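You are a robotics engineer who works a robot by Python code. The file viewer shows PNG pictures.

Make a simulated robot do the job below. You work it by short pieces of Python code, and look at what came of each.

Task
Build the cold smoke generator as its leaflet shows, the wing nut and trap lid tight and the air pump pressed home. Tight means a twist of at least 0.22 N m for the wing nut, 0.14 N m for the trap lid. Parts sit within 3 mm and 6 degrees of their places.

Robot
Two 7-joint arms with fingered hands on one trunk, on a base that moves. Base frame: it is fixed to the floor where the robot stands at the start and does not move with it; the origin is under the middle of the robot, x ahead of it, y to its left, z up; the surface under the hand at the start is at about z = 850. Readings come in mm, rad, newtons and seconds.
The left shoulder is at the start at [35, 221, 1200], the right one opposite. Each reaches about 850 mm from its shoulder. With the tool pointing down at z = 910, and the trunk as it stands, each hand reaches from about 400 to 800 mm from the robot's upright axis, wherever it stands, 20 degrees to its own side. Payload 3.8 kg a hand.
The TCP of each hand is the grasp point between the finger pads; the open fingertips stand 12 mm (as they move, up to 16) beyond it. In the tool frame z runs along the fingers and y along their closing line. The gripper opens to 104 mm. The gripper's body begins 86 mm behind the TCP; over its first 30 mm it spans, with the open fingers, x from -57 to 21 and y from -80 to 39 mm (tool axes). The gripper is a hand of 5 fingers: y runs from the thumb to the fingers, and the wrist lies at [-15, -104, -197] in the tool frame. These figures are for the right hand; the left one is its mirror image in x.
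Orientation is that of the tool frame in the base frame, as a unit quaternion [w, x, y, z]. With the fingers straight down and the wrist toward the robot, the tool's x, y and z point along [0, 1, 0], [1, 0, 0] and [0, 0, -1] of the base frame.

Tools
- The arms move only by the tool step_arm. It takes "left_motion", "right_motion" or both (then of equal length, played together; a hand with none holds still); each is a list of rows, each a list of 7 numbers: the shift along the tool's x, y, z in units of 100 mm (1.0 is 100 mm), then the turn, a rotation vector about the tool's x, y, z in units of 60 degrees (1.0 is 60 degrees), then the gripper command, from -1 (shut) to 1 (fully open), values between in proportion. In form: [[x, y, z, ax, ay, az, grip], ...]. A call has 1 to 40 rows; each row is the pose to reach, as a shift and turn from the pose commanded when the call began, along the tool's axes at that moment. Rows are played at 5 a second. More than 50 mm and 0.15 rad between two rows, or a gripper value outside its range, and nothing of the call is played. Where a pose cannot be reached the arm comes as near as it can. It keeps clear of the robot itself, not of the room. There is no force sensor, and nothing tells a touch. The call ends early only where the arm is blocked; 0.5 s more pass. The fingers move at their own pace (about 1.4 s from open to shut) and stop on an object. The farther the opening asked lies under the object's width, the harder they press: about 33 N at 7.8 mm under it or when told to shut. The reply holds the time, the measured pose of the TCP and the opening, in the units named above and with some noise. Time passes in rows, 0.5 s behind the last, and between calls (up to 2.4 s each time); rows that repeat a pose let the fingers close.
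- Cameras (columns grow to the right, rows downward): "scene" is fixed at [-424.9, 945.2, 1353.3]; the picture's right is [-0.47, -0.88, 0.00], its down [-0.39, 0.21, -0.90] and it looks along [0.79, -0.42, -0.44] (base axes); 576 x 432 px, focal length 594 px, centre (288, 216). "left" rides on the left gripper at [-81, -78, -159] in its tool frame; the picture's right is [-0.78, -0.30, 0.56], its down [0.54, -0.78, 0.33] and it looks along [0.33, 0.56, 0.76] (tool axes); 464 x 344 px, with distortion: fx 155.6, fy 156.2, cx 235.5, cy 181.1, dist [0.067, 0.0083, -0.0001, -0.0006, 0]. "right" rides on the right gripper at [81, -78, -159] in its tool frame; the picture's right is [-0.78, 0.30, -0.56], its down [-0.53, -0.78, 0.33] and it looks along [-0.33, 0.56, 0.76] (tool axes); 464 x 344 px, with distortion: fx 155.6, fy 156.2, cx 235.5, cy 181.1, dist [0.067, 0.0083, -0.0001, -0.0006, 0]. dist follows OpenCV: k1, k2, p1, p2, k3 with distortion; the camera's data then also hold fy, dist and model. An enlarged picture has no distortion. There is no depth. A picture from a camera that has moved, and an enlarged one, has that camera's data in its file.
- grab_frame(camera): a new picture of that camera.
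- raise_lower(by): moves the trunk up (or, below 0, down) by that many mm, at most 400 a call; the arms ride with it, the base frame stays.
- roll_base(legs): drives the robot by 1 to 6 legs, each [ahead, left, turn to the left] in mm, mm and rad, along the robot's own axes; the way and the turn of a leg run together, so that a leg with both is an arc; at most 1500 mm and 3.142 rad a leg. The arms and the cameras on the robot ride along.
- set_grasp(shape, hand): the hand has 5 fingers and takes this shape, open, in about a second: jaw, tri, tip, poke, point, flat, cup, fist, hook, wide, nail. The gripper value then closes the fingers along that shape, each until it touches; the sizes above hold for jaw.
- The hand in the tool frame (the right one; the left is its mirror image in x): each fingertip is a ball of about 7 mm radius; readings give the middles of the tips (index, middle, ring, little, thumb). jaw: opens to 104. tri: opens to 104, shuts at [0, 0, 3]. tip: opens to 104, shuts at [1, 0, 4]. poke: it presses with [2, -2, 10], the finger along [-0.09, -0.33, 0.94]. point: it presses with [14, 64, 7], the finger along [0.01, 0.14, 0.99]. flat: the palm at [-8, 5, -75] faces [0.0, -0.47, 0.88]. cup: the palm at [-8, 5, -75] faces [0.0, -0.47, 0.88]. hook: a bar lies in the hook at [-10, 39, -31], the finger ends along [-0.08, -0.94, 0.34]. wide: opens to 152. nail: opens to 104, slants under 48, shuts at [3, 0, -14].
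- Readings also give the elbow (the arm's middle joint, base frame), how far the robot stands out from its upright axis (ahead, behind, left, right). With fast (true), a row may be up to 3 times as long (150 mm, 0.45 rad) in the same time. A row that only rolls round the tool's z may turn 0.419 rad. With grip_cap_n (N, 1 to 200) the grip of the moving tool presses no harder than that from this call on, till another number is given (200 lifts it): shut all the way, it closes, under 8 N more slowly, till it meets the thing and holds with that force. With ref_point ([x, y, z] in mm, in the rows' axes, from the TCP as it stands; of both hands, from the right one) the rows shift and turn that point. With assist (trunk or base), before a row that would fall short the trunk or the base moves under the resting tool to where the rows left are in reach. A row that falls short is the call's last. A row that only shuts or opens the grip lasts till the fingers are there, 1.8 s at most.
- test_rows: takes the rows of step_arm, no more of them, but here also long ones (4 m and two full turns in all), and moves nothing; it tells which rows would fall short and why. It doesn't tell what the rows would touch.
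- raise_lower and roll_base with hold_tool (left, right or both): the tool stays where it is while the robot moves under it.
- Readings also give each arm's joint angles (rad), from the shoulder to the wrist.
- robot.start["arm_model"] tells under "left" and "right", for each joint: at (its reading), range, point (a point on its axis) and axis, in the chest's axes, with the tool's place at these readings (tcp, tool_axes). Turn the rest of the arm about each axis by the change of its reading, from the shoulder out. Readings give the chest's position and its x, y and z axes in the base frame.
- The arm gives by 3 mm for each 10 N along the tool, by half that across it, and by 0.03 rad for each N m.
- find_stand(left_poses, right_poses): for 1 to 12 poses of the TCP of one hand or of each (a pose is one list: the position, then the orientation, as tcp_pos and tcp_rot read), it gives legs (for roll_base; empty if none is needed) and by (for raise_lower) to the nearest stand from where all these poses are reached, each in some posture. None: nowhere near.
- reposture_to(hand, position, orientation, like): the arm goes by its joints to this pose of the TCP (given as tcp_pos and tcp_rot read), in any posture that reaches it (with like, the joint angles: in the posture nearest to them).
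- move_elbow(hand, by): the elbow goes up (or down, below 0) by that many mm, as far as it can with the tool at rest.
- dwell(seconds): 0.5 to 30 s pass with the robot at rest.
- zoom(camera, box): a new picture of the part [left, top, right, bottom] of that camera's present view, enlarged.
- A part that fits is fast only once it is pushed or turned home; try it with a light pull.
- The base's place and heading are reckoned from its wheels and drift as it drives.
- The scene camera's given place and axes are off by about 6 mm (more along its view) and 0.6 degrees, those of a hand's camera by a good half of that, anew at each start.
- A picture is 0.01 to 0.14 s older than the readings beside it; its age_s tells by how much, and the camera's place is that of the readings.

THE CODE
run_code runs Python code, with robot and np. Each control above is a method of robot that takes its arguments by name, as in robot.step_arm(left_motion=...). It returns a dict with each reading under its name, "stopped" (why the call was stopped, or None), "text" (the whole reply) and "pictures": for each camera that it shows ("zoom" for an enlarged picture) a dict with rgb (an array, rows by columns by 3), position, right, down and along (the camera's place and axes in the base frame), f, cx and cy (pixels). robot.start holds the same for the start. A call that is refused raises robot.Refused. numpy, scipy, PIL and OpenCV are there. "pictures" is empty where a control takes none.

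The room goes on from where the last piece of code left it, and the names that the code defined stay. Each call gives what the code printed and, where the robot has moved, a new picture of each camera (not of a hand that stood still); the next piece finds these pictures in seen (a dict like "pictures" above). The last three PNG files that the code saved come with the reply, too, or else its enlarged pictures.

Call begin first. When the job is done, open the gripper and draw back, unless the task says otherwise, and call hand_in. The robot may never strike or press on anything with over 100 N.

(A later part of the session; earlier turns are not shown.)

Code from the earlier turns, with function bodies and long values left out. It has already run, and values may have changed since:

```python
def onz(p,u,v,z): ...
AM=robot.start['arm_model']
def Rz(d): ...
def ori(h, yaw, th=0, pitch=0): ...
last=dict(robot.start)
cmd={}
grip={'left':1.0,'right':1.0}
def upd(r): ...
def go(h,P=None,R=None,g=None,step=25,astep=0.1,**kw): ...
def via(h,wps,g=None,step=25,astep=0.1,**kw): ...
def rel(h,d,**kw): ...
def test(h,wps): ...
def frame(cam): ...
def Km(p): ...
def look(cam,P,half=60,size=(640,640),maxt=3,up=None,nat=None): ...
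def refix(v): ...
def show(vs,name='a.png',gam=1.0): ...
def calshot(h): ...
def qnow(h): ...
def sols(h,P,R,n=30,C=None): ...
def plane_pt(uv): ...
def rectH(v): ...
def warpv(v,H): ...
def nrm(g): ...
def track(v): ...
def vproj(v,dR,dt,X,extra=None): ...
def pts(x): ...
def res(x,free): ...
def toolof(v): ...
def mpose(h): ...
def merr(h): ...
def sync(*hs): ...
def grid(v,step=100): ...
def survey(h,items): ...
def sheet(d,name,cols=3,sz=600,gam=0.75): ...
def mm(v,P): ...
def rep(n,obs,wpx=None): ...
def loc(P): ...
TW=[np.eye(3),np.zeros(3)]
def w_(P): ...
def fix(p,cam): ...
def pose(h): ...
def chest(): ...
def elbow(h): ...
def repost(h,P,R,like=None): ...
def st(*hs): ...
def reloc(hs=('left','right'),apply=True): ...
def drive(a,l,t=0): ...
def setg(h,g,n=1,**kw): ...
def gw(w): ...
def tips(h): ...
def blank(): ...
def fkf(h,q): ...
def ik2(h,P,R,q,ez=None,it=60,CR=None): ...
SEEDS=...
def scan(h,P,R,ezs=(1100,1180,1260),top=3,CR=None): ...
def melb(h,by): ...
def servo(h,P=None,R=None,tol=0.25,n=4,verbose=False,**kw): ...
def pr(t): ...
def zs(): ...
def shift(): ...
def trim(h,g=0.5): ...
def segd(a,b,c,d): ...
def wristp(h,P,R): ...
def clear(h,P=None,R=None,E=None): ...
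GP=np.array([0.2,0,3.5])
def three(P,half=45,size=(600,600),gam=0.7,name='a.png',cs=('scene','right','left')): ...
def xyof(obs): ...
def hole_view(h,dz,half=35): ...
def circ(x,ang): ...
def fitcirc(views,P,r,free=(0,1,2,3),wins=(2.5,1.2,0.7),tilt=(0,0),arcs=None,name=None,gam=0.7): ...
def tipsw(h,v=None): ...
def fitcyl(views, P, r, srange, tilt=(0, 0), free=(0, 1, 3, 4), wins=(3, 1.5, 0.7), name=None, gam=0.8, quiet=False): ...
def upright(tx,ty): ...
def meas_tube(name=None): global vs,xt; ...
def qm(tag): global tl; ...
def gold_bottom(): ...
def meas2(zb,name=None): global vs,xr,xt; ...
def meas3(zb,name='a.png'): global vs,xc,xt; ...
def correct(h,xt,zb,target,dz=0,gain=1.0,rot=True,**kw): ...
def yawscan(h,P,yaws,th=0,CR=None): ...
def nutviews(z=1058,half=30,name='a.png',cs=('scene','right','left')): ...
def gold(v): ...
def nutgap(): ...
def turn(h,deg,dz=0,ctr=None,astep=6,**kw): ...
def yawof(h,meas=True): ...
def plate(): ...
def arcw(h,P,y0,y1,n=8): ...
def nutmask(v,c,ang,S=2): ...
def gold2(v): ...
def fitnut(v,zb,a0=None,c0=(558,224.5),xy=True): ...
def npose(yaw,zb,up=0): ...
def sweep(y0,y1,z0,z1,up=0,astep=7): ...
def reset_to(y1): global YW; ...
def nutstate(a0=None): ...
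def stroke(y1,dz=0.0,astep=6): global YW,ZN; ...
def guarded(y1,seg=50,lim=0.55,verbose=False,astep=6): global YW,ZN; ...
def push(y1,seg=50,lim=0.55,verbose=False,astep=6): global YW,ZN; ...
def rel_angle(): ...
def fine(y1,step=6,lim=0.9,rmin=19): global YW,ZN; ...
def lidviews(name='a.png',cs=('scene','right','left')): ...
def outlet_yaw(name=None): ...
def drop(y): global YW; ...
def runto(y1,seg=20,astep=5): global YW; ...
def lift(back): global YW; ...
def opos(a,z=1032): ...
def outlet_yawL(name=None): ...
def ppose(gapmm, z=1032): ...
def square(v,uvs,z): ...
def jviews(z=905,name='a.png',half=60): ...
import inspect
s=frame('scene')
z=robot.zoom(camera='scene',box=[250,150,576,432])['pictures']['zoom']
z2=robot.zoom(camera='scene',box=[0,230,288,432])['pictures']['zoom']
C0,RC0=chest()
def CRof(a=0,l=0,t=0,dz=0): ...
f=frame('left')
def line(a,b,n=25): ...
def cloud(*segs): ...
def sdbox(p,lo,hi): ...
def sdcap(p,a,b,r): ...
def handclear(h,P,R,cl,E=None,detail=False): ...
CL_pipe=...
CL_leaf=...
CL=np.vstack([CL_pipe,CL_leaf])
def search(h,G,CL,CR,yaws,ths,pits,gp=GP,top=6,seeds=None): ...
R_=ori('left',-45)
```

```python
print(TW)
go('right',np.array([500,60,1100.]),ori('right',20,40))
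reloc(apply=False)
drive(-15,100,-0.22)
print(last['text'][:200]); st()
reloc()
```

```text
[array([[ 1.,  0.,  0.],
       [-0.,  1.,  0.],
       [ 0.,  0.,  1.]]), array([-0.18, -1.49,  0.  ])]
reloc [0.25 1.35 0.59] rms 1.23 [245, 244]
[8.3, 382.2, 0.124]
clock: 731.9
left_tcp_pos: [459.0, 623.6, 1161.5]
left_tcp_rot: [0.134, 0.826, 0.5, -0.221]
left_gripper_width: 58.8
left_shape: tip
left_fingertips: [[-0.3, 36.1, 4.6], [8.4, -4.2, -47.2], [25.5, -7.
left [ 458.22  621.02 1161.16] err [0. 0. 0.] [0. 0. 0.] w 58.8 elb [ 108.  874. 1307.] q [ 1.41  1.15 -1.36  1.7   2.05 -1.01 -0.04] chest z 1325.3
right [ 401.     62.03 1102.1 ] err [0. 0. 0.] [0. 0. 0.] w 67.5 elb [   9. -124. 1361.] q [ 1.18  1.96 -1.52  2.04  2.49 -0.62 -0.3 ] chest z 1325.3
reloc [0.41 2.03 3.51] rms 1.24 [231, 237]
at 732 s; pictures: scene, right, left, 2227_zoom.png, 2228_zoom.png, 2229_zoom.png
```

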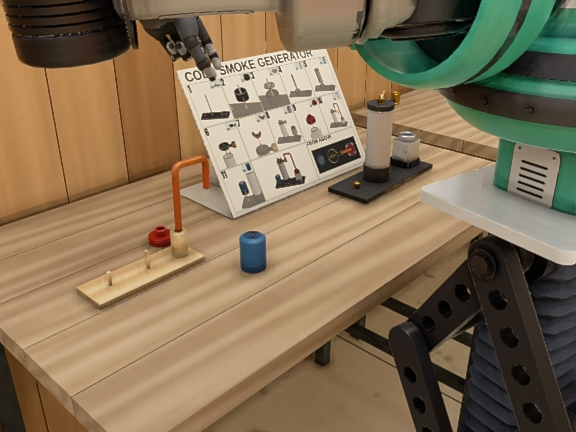

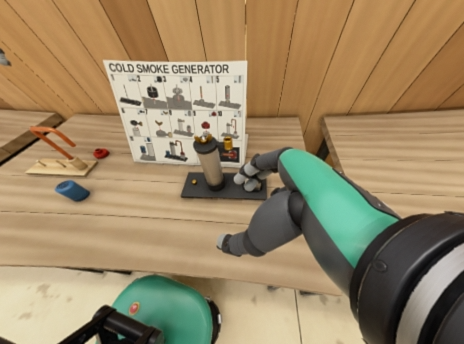

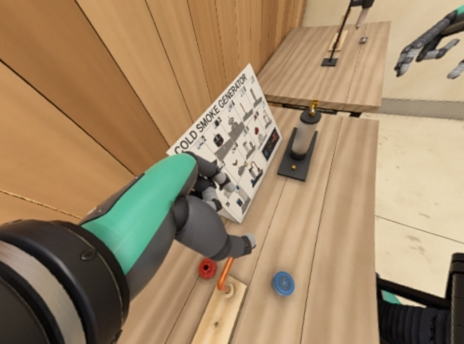

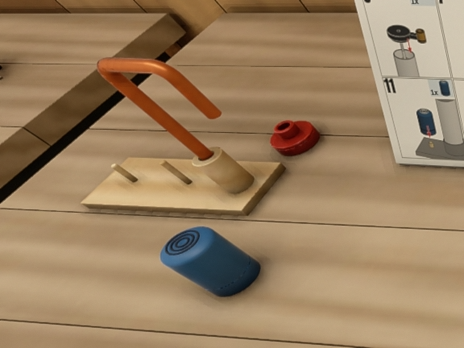

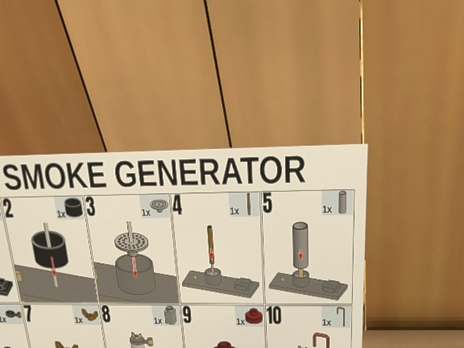

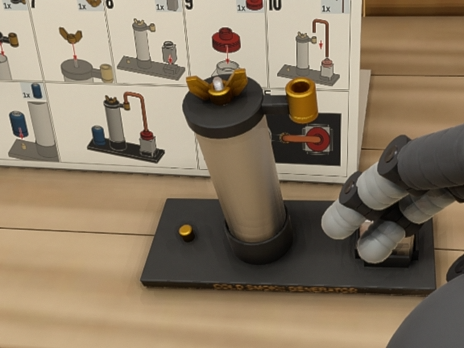

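```python
upd(robot.set_grasp(shape='tri',hand='left')); grip['left']=1
setg('left',gw(72),2)
Rg=ori('left',-72,0,0)
G=np.array([511.7,719.8,860.5]); Pg=G-Rg@GP
for dz in (0,30,60,100,150,200): print(dz,handclear('left',Pg+[0,0,dz],Rg,CL,detail=True))
print(test('left',[(Pg+[0,0,220],Rg),(Pg,Rg)]))
```

```text
0 {'body': 37, 'fing': 40, 'wrist': 47, 'cam': 29}
30 {'body': 44, 'fing': 40, 'wrist': 47, 'cam': 39}
60 {'body': 44, 'fing': 43, 'wrist': 50, 'cam': 58}
100 {'body': 44, 'fing': 48, 'wrist': 65, 'cam': 90}
150 {'body': 58, 'fing': 48, 'wrist': 98, 'cam': 135}
200 {'body': 96, 'fing': 60, 'wrist': 139, 'cam': 182}
every row is in reach
left fingertips at the last pose, as now bent (base frame): [[517.0, 677.0, 860.0], [534.0, 682.0, 860.0], [534.0, 735.0, 919.0], [544.0, 739.0, 926.0], [499.0, 762.0, 861.0]]
at 734 s; pictures: scene, left
```

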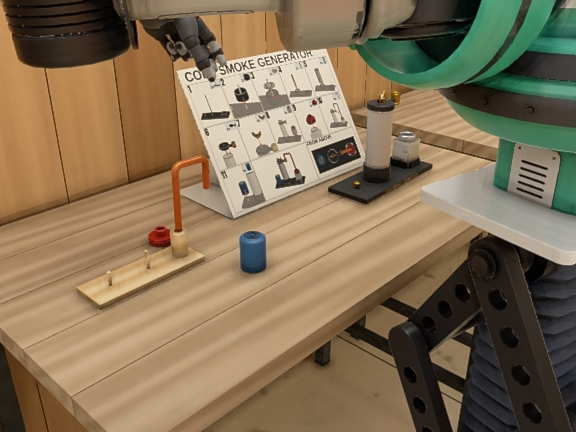

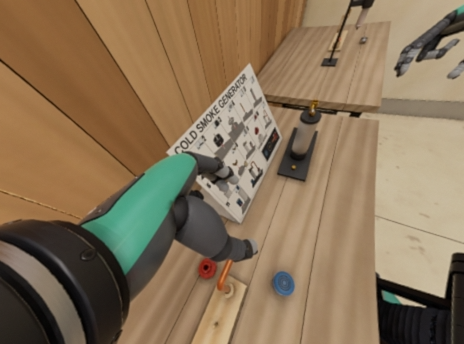

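```python
via('left',[(Pg+[0,0,230],Rg),(Pg+[0,0,110],Rg)]); st('left')
print(handclear('left',*cmd['left'],CL,E=elbow('left'),detail=True))
vr=[look(c_,[511.7,719.8,870],40,(640,640),maxt=2) for c_ in ('scene','left','right')]; 
xr=fitcirc(vr[:2],[511.7,719.8,876],6.6,wins=(1.5,0.8,0.5))
show([grid(v) for v in vr],'a.png',.7)
```

```text
left [510.58 720.88 975.12] err [-0.93  1.14  1.12] [0.21 0.23 0.25] w 72.6 elb [ 170.  825. 1244.] q [ 1.18  0.83 -1.36  1.06  2.03 -1.16 -1.36] chest z 1323.1
{'body': 44, 'fing': 48, 'wrist': 71, 'cam': 98, 'fore': 150}
circle [510.01 720.32 876.87   6.5 ] tilt [0. 0.] med res 0.11 139
at 738 s; pictures: scene, left, a.png
```

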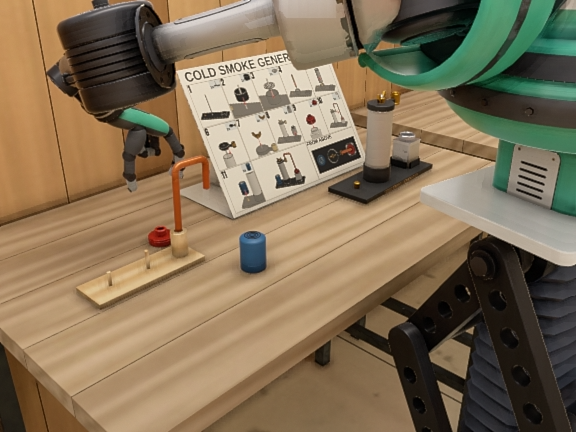

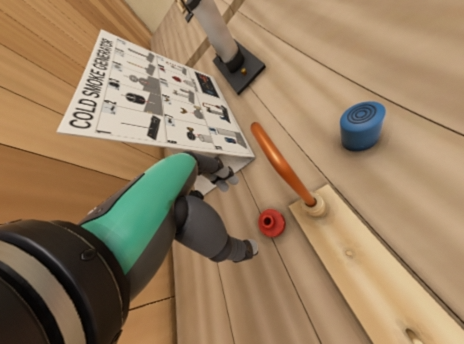

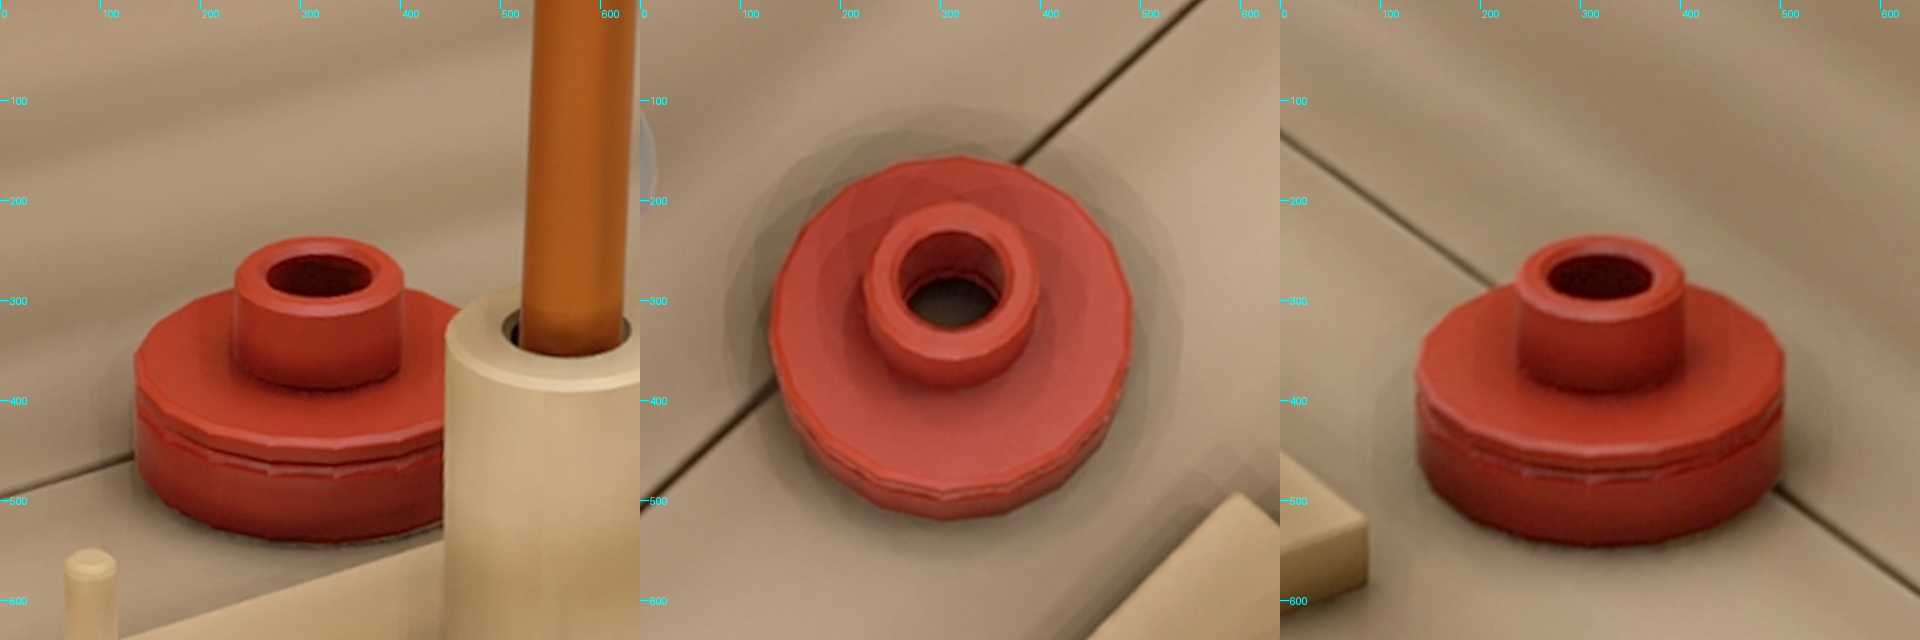

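```python
G=np.array([510.7,720.0,859.5]); Pg=G-Rg@GP
go('left',Pg+[0,0,35],Rg,step=15); st('left')
vv=[look(c_,[450,720,1000],150,(800,800),maxt=2) for c_ in ('scene','right')]; show(vv,'a.png',.7)
```

```text
left [512.19 720.29 897.75] err [ 1.68  0.35 -0.25] [0.15 0.13 0.29] w 72.6 elb [ 186.  798. 1210.] q [ 1.06  0.7  -1.33  0.83  2.03 -1.12 -1.53] chest z 1323.1
at 739 s; pictures: scene, left, a.png
```

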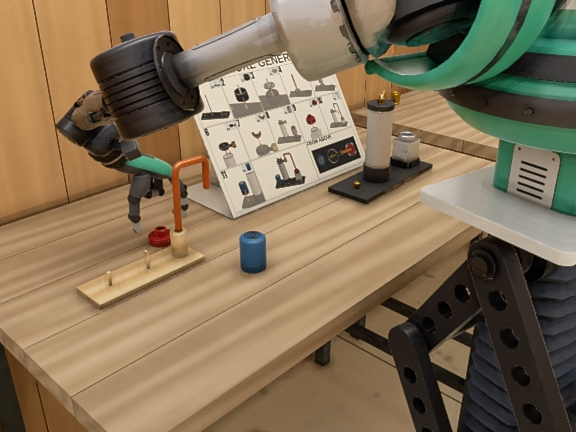

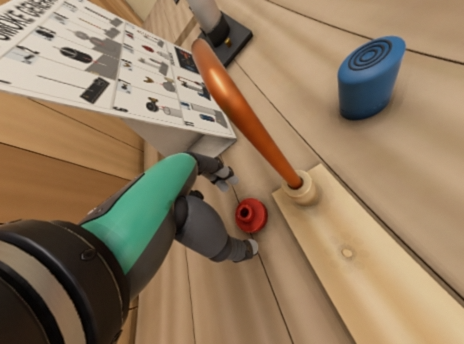

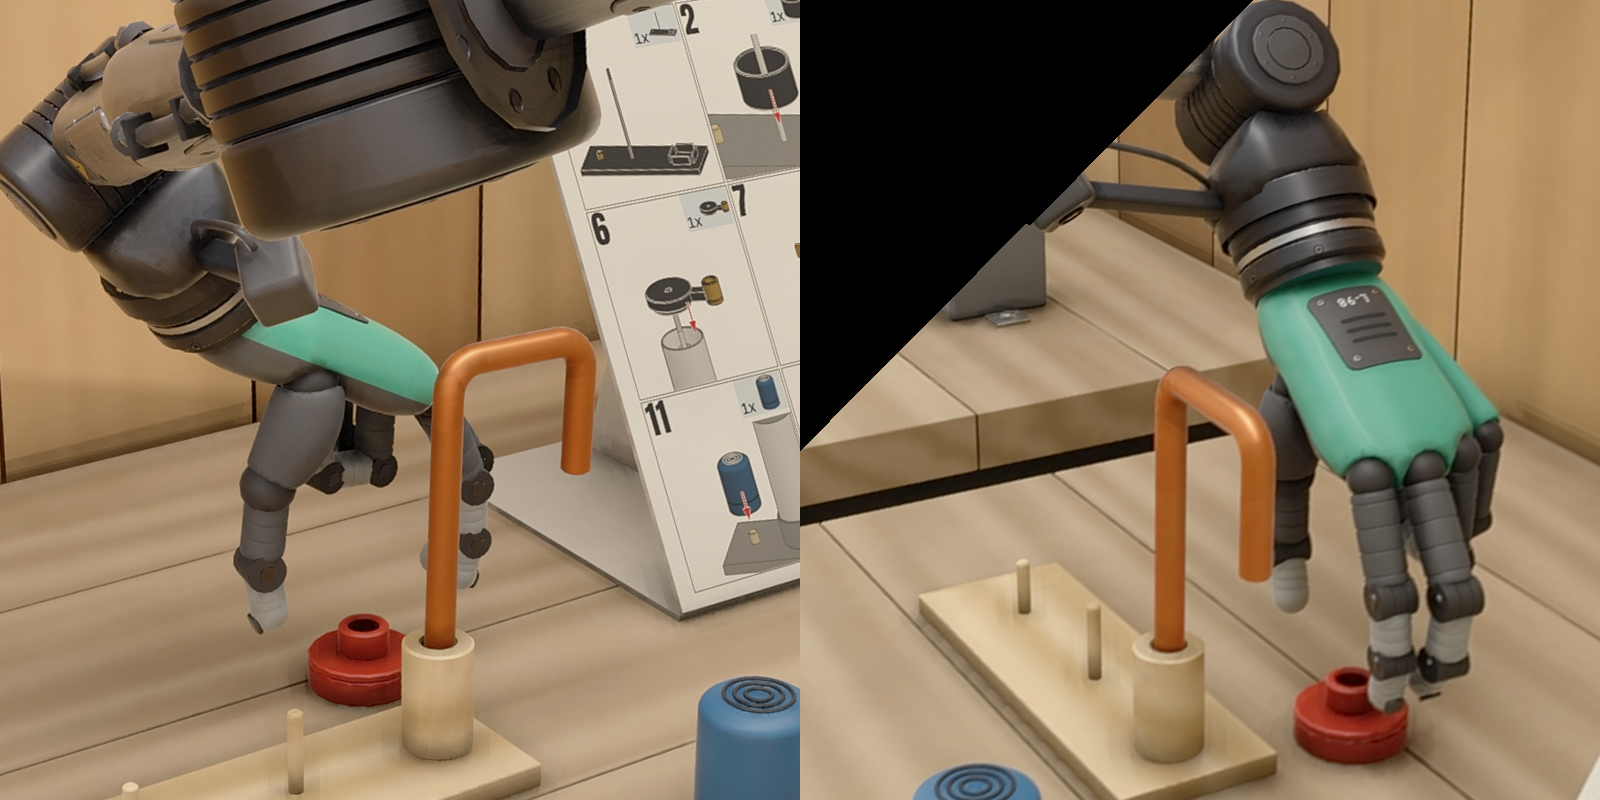

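```python
go('left',Pg+[-0.6,0,0.5],Rg,step=12); st('left'); print(tipsw('left'))
vr=[look(c_,[511,720,865],55,(640,640),maxt=2) for c_ in ('scene','left','right')]; show([grid(v) for v in vr],'a.png',.7)
```

```text
left [509.32 720.6  864.48] err [-0.58  0.66  0.98] [0.18 0.21 0.26] w 72.6 elb [ 195.  776. 1195.] q [ 1.02  0.61 -1.3   0.69  2.04 -1.11 -1.62] chest z 1323.2
[[514.84 676.42 860.52]
 [530.85 682.44 859.48]
 [532.09 735.67 919.14]
 [541.65 739.63 926.22]
 [495.56 761.35 861.75]]
at 740 s; pictures: scene, left, a.png
```

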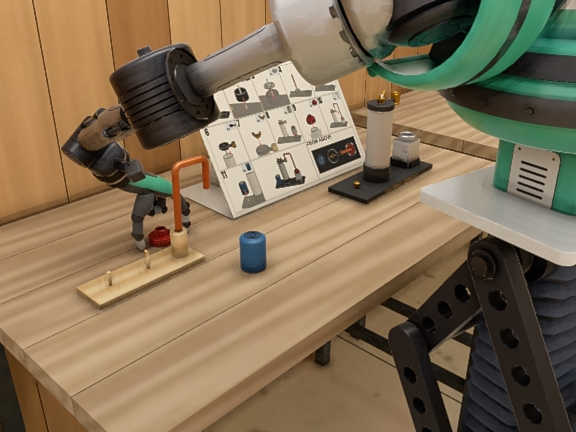

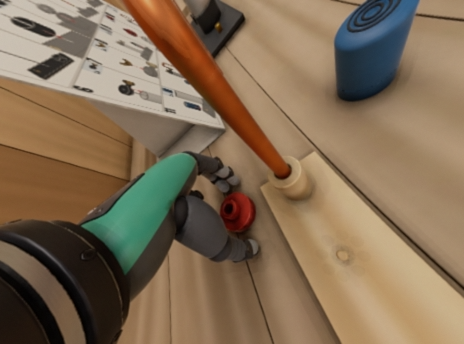

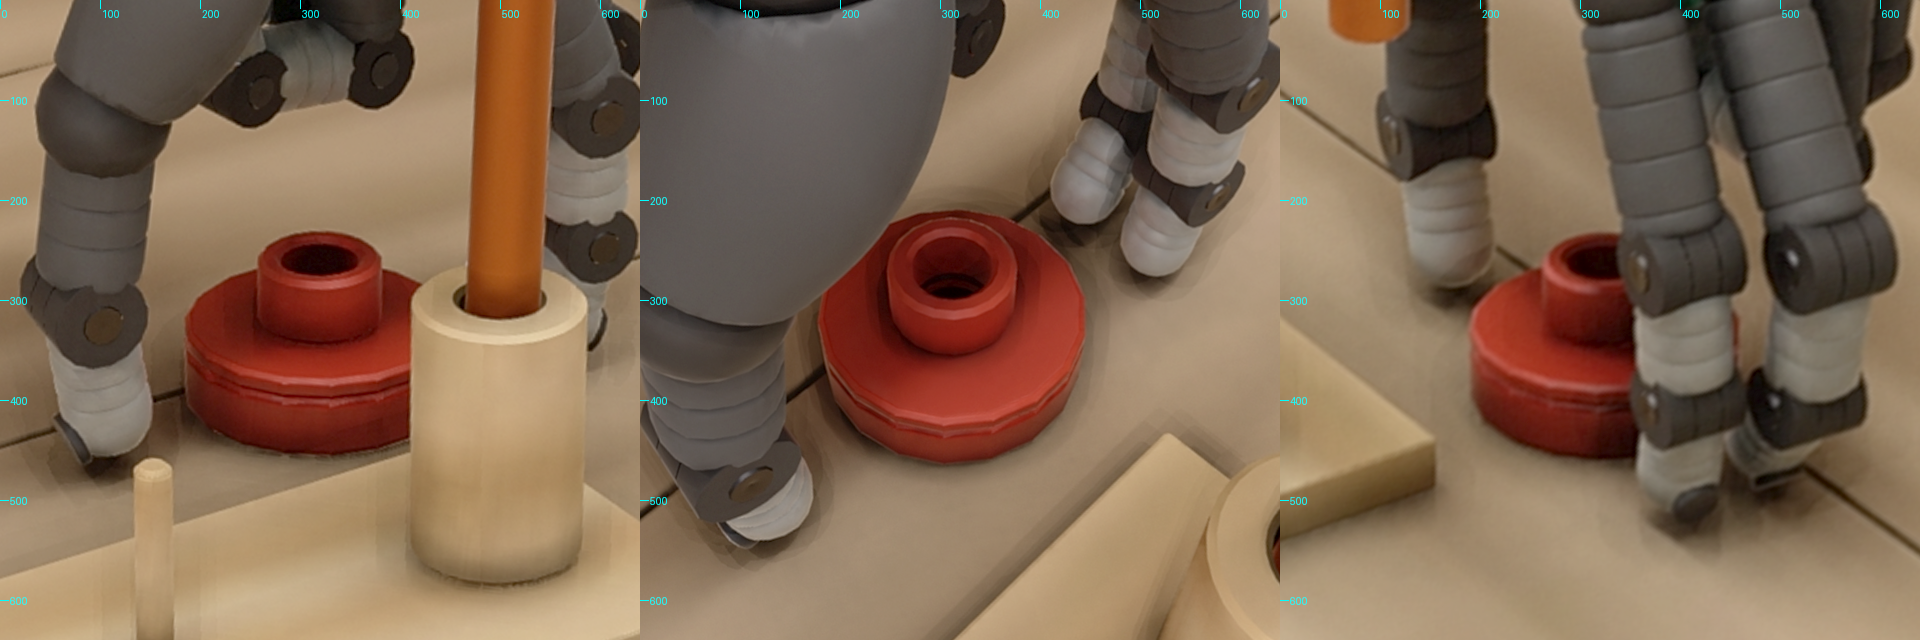

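```python
setg('left',gw(52),2,grip_cap_n=8); setg('left',-1,4); st('left'); Pgl=cmd['left'][0].copy()
rel('left',[0,0,25],step=8); st('left')
vr=[look(c_,[511,720,890],55,(640,640),maxt=2) for c_ in ('scene','left','right')]; show([grid(v) for v in vr],'a.png',.7)
```

```text
left [509.36 720.91 864.27] err [-0.55  0.97  0.77] [0.2  0.2  0.28] w 38.0 elb [ 195.  776. 1195.] q [ 1.02  0.61 -1.3   0.69  2.04 -1.11 -1.62] chest z 1323.1
left [511.27 719.83 887.95] err [ 1.36 -0.11 -0.55] [0.17 0.12 0.12] w 37.9 elb [ 186.  791. 1210.] q [ 1.06  0.68 -1.35  0.8   2.05 -1.1  -1.55] chest z 1323.0
at 745 s; pictures: scene, left, a.png
```

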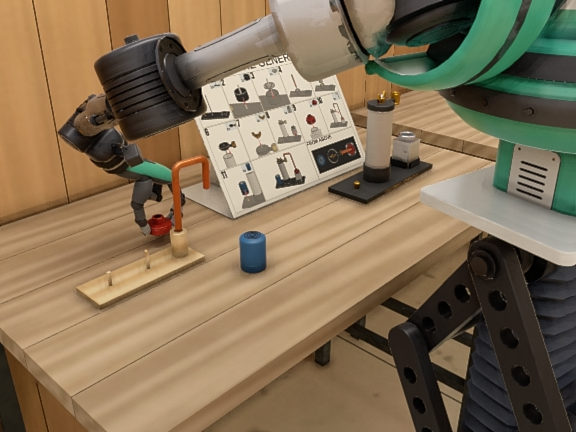

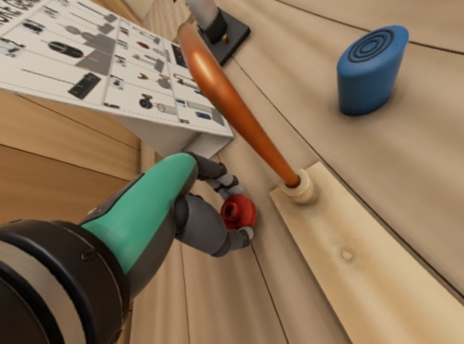

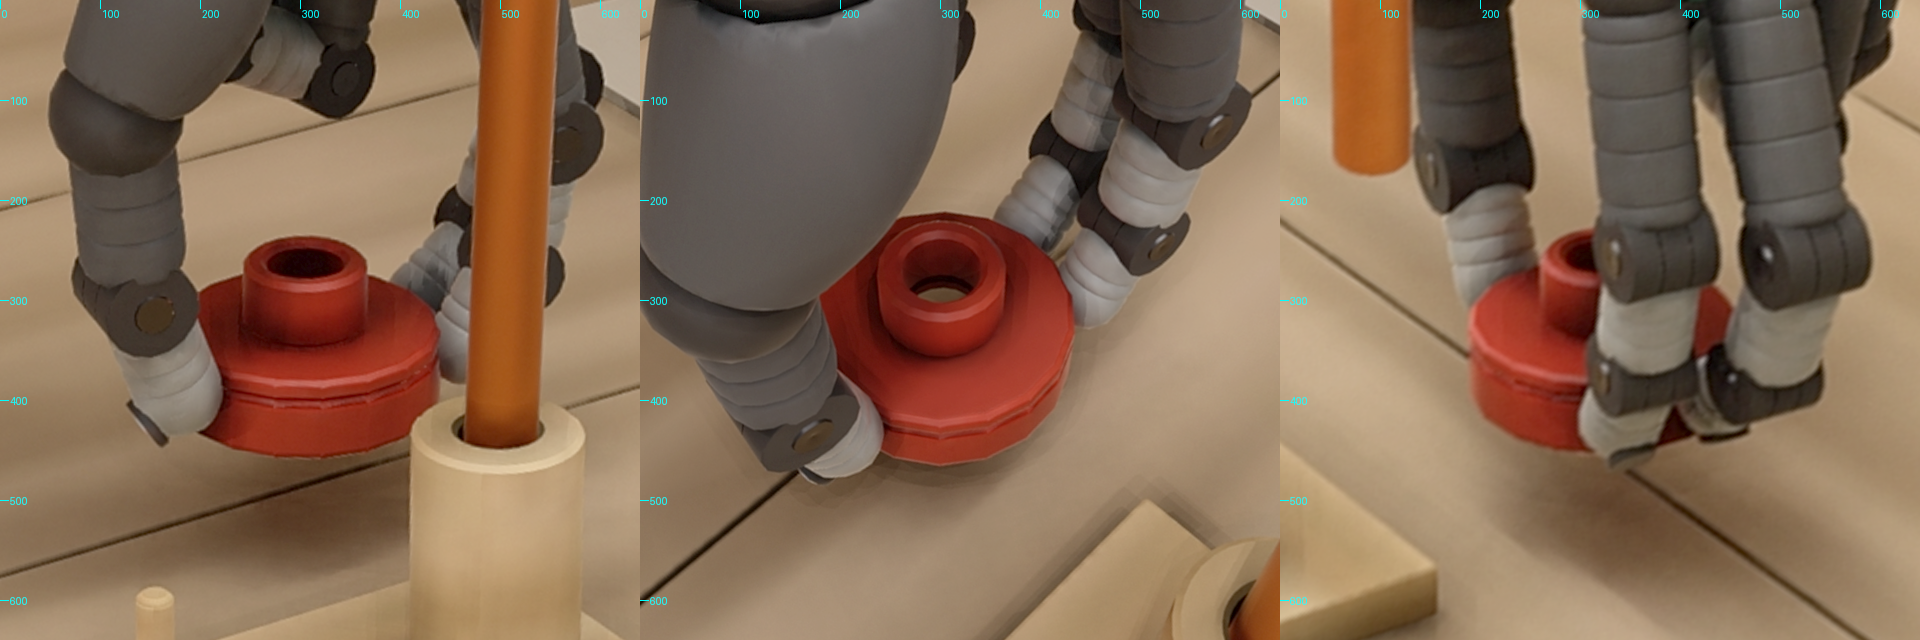

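```python
Rd=ori('left',-50,0,0); Pd=np.array([410,345,Pgl[2]])
wps=[(np.r_[Pgl[:2],1085],Rg),(np.array([440,520,1085.]),Rd),(np.array([410,345,1000.]),Rd),(Pd+[0,0,20],Rd)]
print(test('left',wps))
via('left',wps,step=22); st('left')
vr=[look(c_,[410,345,880],55,(640,640),maxt=2) for c_ in ('scene','left','right')]; show([grid(v) for v in vr],'a.png',.7)
```

```text
every row is in reach
left fingertips at the last pose, as now bent (base frame): [[418.0, 322.0, 879.0], [434.0, 331.0, 879.0], [426.0, 365.0, 949.0], [435.0, 374.0, 954.0], [391.0, 368.0, 880.0]]
left [410.06 346.87 884.39] err [0.06 1.87 0.89] [0.09 0.1  0.  ] w 38.0 elb [ 225.  720. 1188.] q [ 1.08  0.4  -1.71  1.65  0.74 -0.71  0.54] chest z 1323.3
at 753 s; pictures: scene, left, a.png
```

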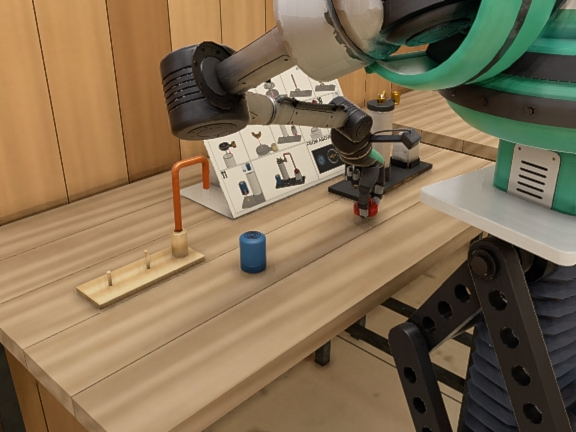

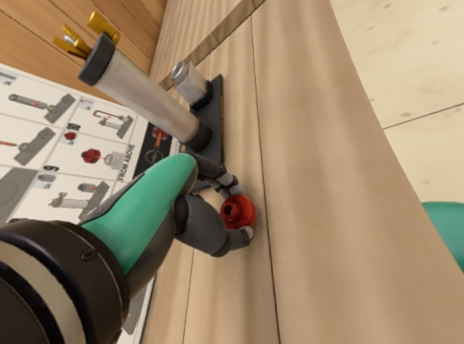

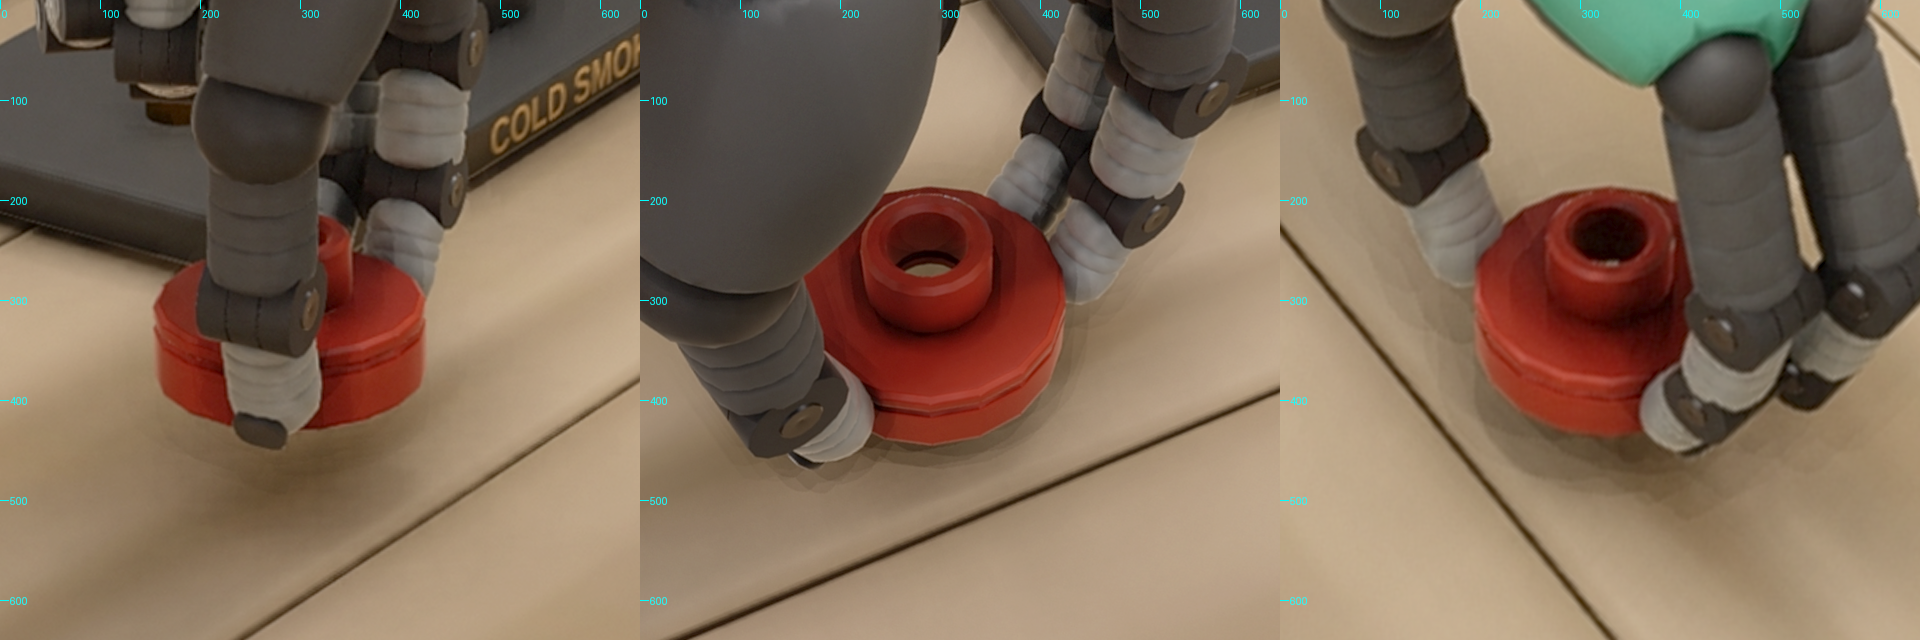

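```python
go('left',Pd+[0,0,3],step=8); go('left',Pd+[0,0,-0.7]); st('left')
setg('left',gw(66),2)
rel('left',[0,0,40],step=15); rel('left',[0,0,100])
go('left',np.array([400,480,1130.]),ori('left',-25,30)); st()
vr=[look(c_,[410,347,865],45,(640,640),maxt=2) for c_ in ('scene','left','right')]; show([grid(v) for v in vr],'a.png',.7)
```

```text
left [410.85 346.11 863.42] err [0.85 1.11 0.62] [ 0.16  0.03 -0.02] w 38.7 elb [ 220.  715. 1174.] q [ 1.04  0.38 -1.72  1.59  0.71 -0.67  0.53] chest z 1323.3
left [ 399.63  481.15 1129.  ] err [-0.37  1.15 -1.  ] [ 0.05  0.14 -0.04] w 67.1 elb [ 124.  863. 1283.] q [ 1.29  1.06 -1.34  2.1   1.56 -0.82  0.59] chest z 1324.6
right [ 402.44   63.15 1102.11] err [-0.07 -0.01  0.01] [-0.01 -0.01  0.01] w 67.5 elb [  13. -124. 1359.] q [ 1.18  1.96 -1.52  2.04  2.49 -0.62 -0.3 ] chest z 1324.6
at 761 s; pictures: scene, left, a.png
```

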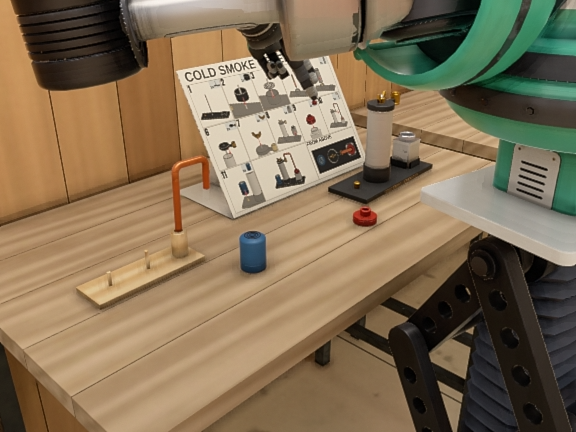

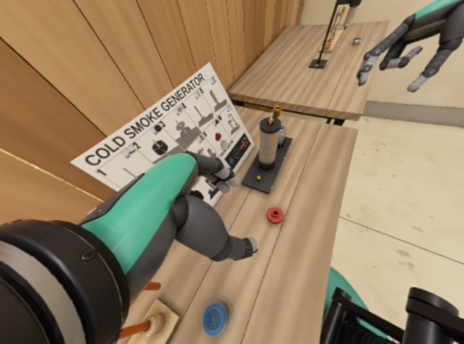

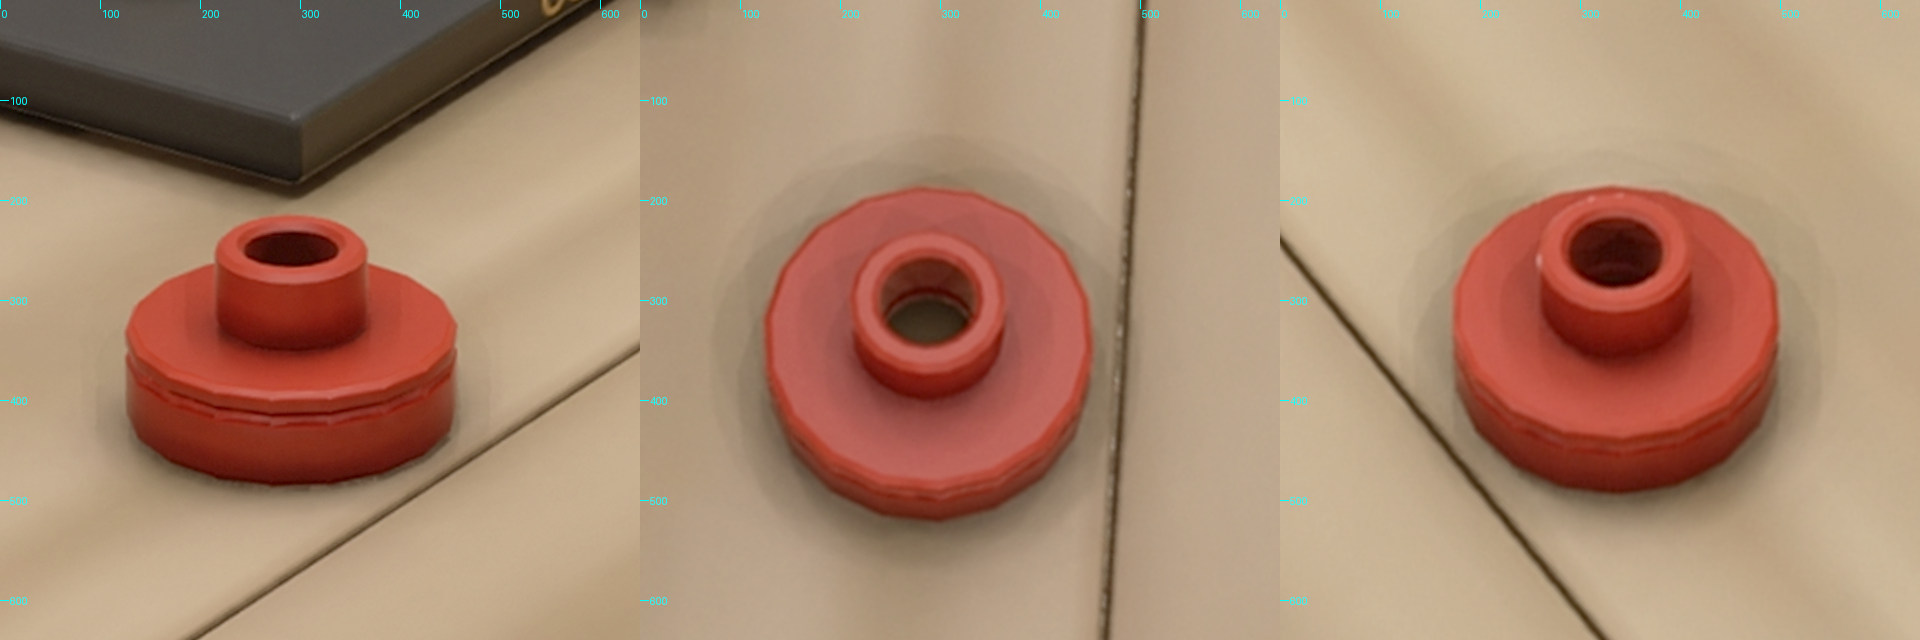

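```python
xr=fitcirc(vr,[412,351,876.5],6.5,wins=(1.5,0.8,0.5))
def best(h,P,R,CR,ezs=(1200,1300,1400)):
    b=None
    for ez in ezs:
        for s in SEEDS[0::5]+SEEDS[3::5]+SEEDS[4::5]:
            q,e,pts,m=ik2(h,P,R,s,ez,it=40,CR=CR)
            if e<1 and q[5]<0 and q[0]>0 and (b is None or m>b[0]): b=(m,q,pts[3])
    return b
for a,l,t in ((0,0,0.25),(0,-50,0.25),(0,-100,0.22),(-10,0,0.4)):
    CR=CRof(a,l,t); print(a,l,t,CR[0])
    for nm,P,ys in (('jar',[600.5,114.8,945.],(20,60,90,110)),('pipe',[430,715,1018.],(60,90,110))):
        o=[]
        for y in ys:
            b=best('right',np.array(P),ori('right',y),CR); o.append((y,None if b is None else (round(float(b[0]),2),round(float(b[1][3]),2))))
        print('   ',nm,o)
```

```text
circle [412.94 349.86 875.43   6.53] tilt [0. 0.] med res 0.07 205
0 0 0.25 [ -15.1  371.8 1324.6]
    jar [(20, (0.83, 1.68)), (60, (1.01, 1.36)), (90, (0.63, 1.03)), (110, (0.35, 0.76))]
    pipe [(60, (0.46, 1.28)), (90, (0.45, 1.1)), (110, (0.34, 0.84))]
0 -50 0.25 [  -8.7   322.21 1324.6 ]
    jar [(20, (0.73, 1.76)), (60, (1.04, 1.47)), (90, (0.72, 1.16)), (110, (0.46, 0.93))]
    pipe [(60, (0.25, 1.01)), (90, (0.22, 0.79)), (110, None)]
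0 -100 0.22 [  -2.54  273.34 1324.6 ]
    jar [(20, (0.73, 1.78)), (60, (0.99, 1.52)), (90, (0.8, 1.23)), (110, (0.54, 1.0))]
    pipe [(60, None), (90, None), (110, None)]
-10 0 0.4 [ -23.44  367.05 1324.6 ]
    jar [(20, (0.29, 1.74)), (60, None), (90, (0.64, 1.12)), (110, (0.38, 0.89))]
    pipe [(60, (0.67, 1.41)), (90, (0.68, 1.26)), (110, (0.6, 1.05))]
at 761 s; pictures: none, as the robot has not moved
```

```python
REDP=xr[:3].copy()
drive(0,0,0.25); reloc(); st()
vr=[look(c_,[412,350,865],45,(640,640),maxt=2) for c_ in ('scene','left','right')]
xr=fitcirc(vr,[412.9,349.9,876],6.5,wins=(1.5,0.8,0.5),name='a.png')
```

```text
[9.0, 385.8, 0.376]
reloc [ 0.17 -2.04 -2.36] rms 1.17 [233, 232]
left [ 363.54  572.21 1129.22] err [0. 0. 0.] [0. 0. 0.] w 67.1 elb [   2.  876. 1282.] q [ 1.28  1.06 -1.34  2.1   1.56 -0.82  0.59] chest z 1324.1
right [ 469.88  169.68 1101.8 ] err [0. 0. 0.] [0. 0. 0.] w 67.5 elb [ 138. -107. 1361.] q [ 1.18  1.96 -1.52  2.04  2.49 -0.62 -0.3 ] chest z 1324.1
circle [413.53 349.63 875.67   6.58] tilt [0. 0.] med res 0.10 186
at 764 s; pictures: scene, right, left, a.png
```

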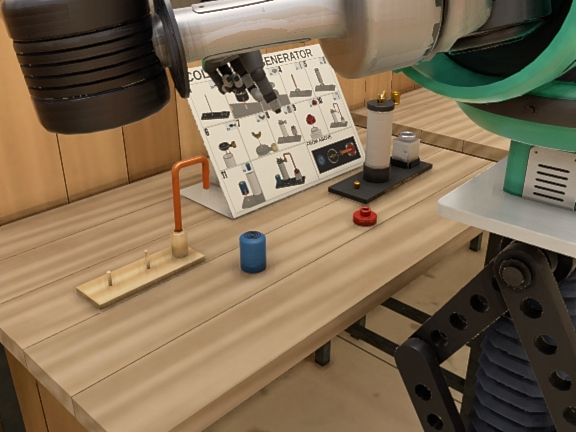

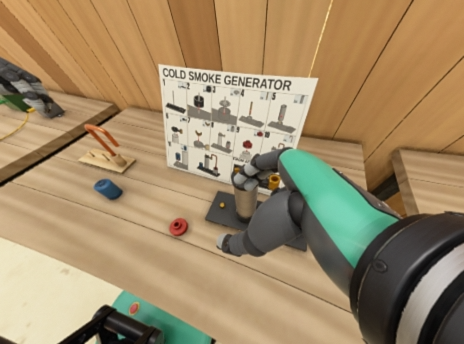

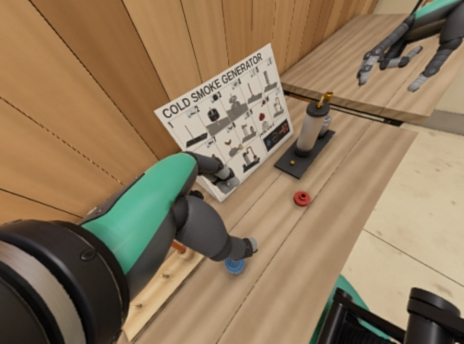

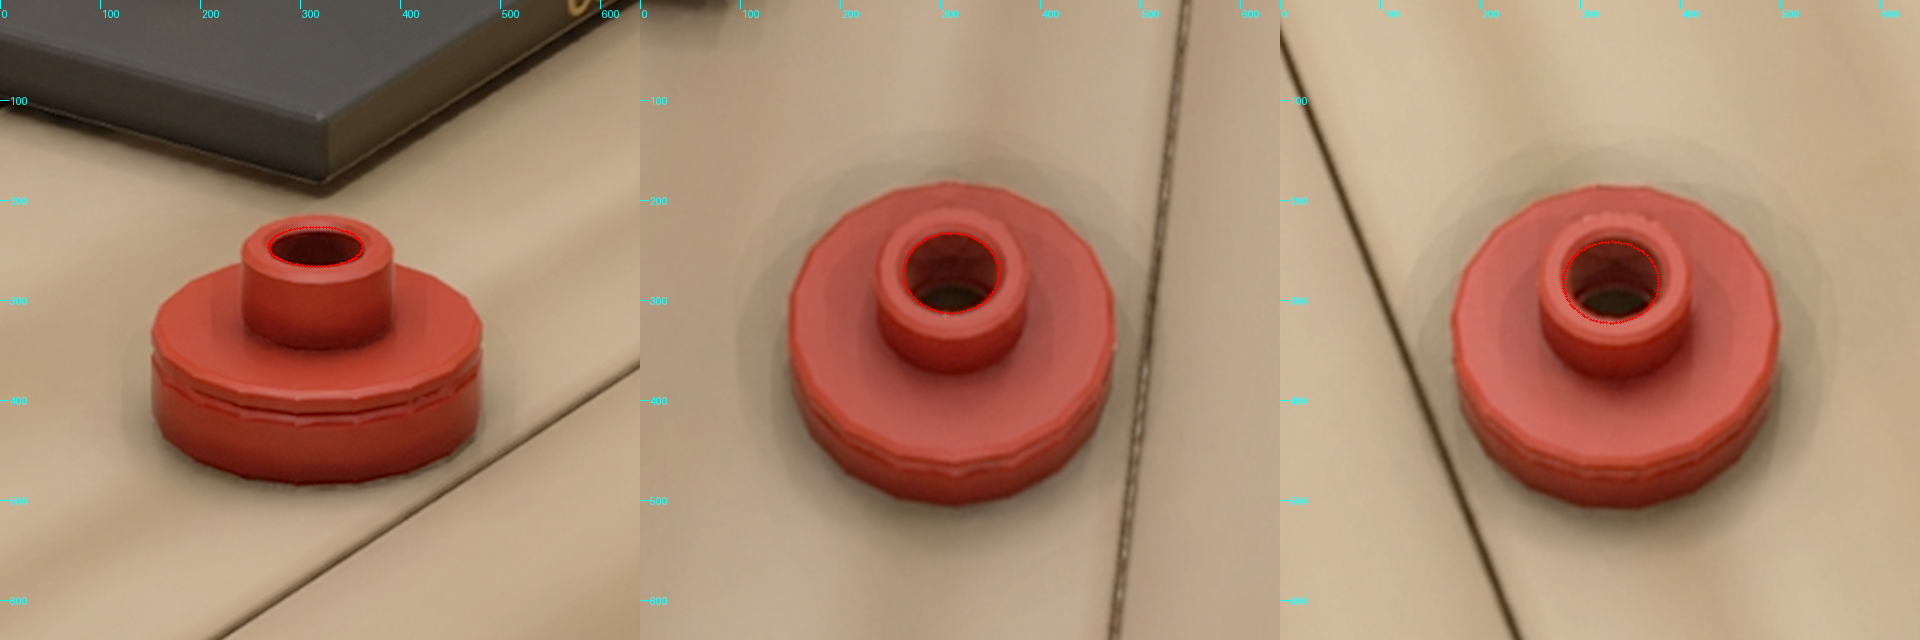

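```python
CL_gen=cloud(([557.6,224.7,863],[557.6,224.7,1020],29),([579.5,172.5,1020],[579.5,172.5,1036],11),([557.6,224.7,1025],[579.5,172.5,1025],8),([557.6-17,224.7+24,1055],[557.6+17,224.7-24,1055],4))
CL_leafR=cloud(([803,225,1123],[670,180,850],3),([669,626,1123],[803,225,1123],3),([770,325,1123],[636,280,850],3),([786,275,1123],[653,230,850],3))
CLg=np.vstack([CL_gen,CL_leafR])
for y in (10,20,40,60,80,100,110,120):
    print(y,handclear('right',np.array([600.4,114.8,940.]),ori('right',y),CLg,detail=True))
Rg=ori('right',60); G=np.array([413.3,349.7,859.3]); Pg=G-Rg@GP
wps=[(np.array([430,280,1080.]),ori('right',50,10)),(Pg+[0,0,120],Rg),(Pg+[0,0,35],Rg)]
print(test('right',wps+[(Pg,Rg)]))
via('right',wps); st('right')
vr=[look(c_,[413,350,880],60,(640,640),maxt=2) for c_ in ('scene','left','right')]; show([grid(v) for v in vr],'a.png',.7)
xr=fitcirc([vr[0],vr[2]],[413.3,349.7,876],6.5,wins=(1.5,0.8,0.5))
```

```text
10 {'body': 25, 'fing': 29, 'wrist': 31, 'cam': 43}
20 {'body': 26, 'fing': 30, 'wrist': 37, 'cam': 56}
40 {'body': 23, 'fing': 27, 'wrist': 48, 'cam': 79}
60 {'body': 12, 'fing': 16, 'wrist': 56, 'cam': 97}
80 {'body': 0, 'fing': 0, 'wrist': 60, 'cam': 113}
100 {'body': 4, 'fing': -11, 'wrist': 61, 'cam': 127}
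110 {'body': 5, 'fing': -10, 'wrist': 60, 'cam': 132}
120 {'body': 4, 'fing': -11, 'wrist': 58, 'cam': 137}
every row is in reach
right fingertips at the last pose, as now bent (base frame): [[425.0, 389.0, 859.0], [441.0, 380.0, 859.0], [431.0, 331.0, 920.0], [440.0, 325.0, 926.0], [392.0, 314.0, 861.0]]
right [412.05 347.45 896.97] err [-1.42 -2.15 -0.83] [-0.16  0.29  0.12] w 67.5 elb [ 281.  -35. 1238.] q [ 0.7   1.23 -1.37  2.1   0.68 -0.59  0.48] chest z 1324.3
circle [412.57 350.24 876.06   6.6 ] tilt [0. 0.] med res 0.12 178
at 768 s; pictures: scene, right, a.png
```

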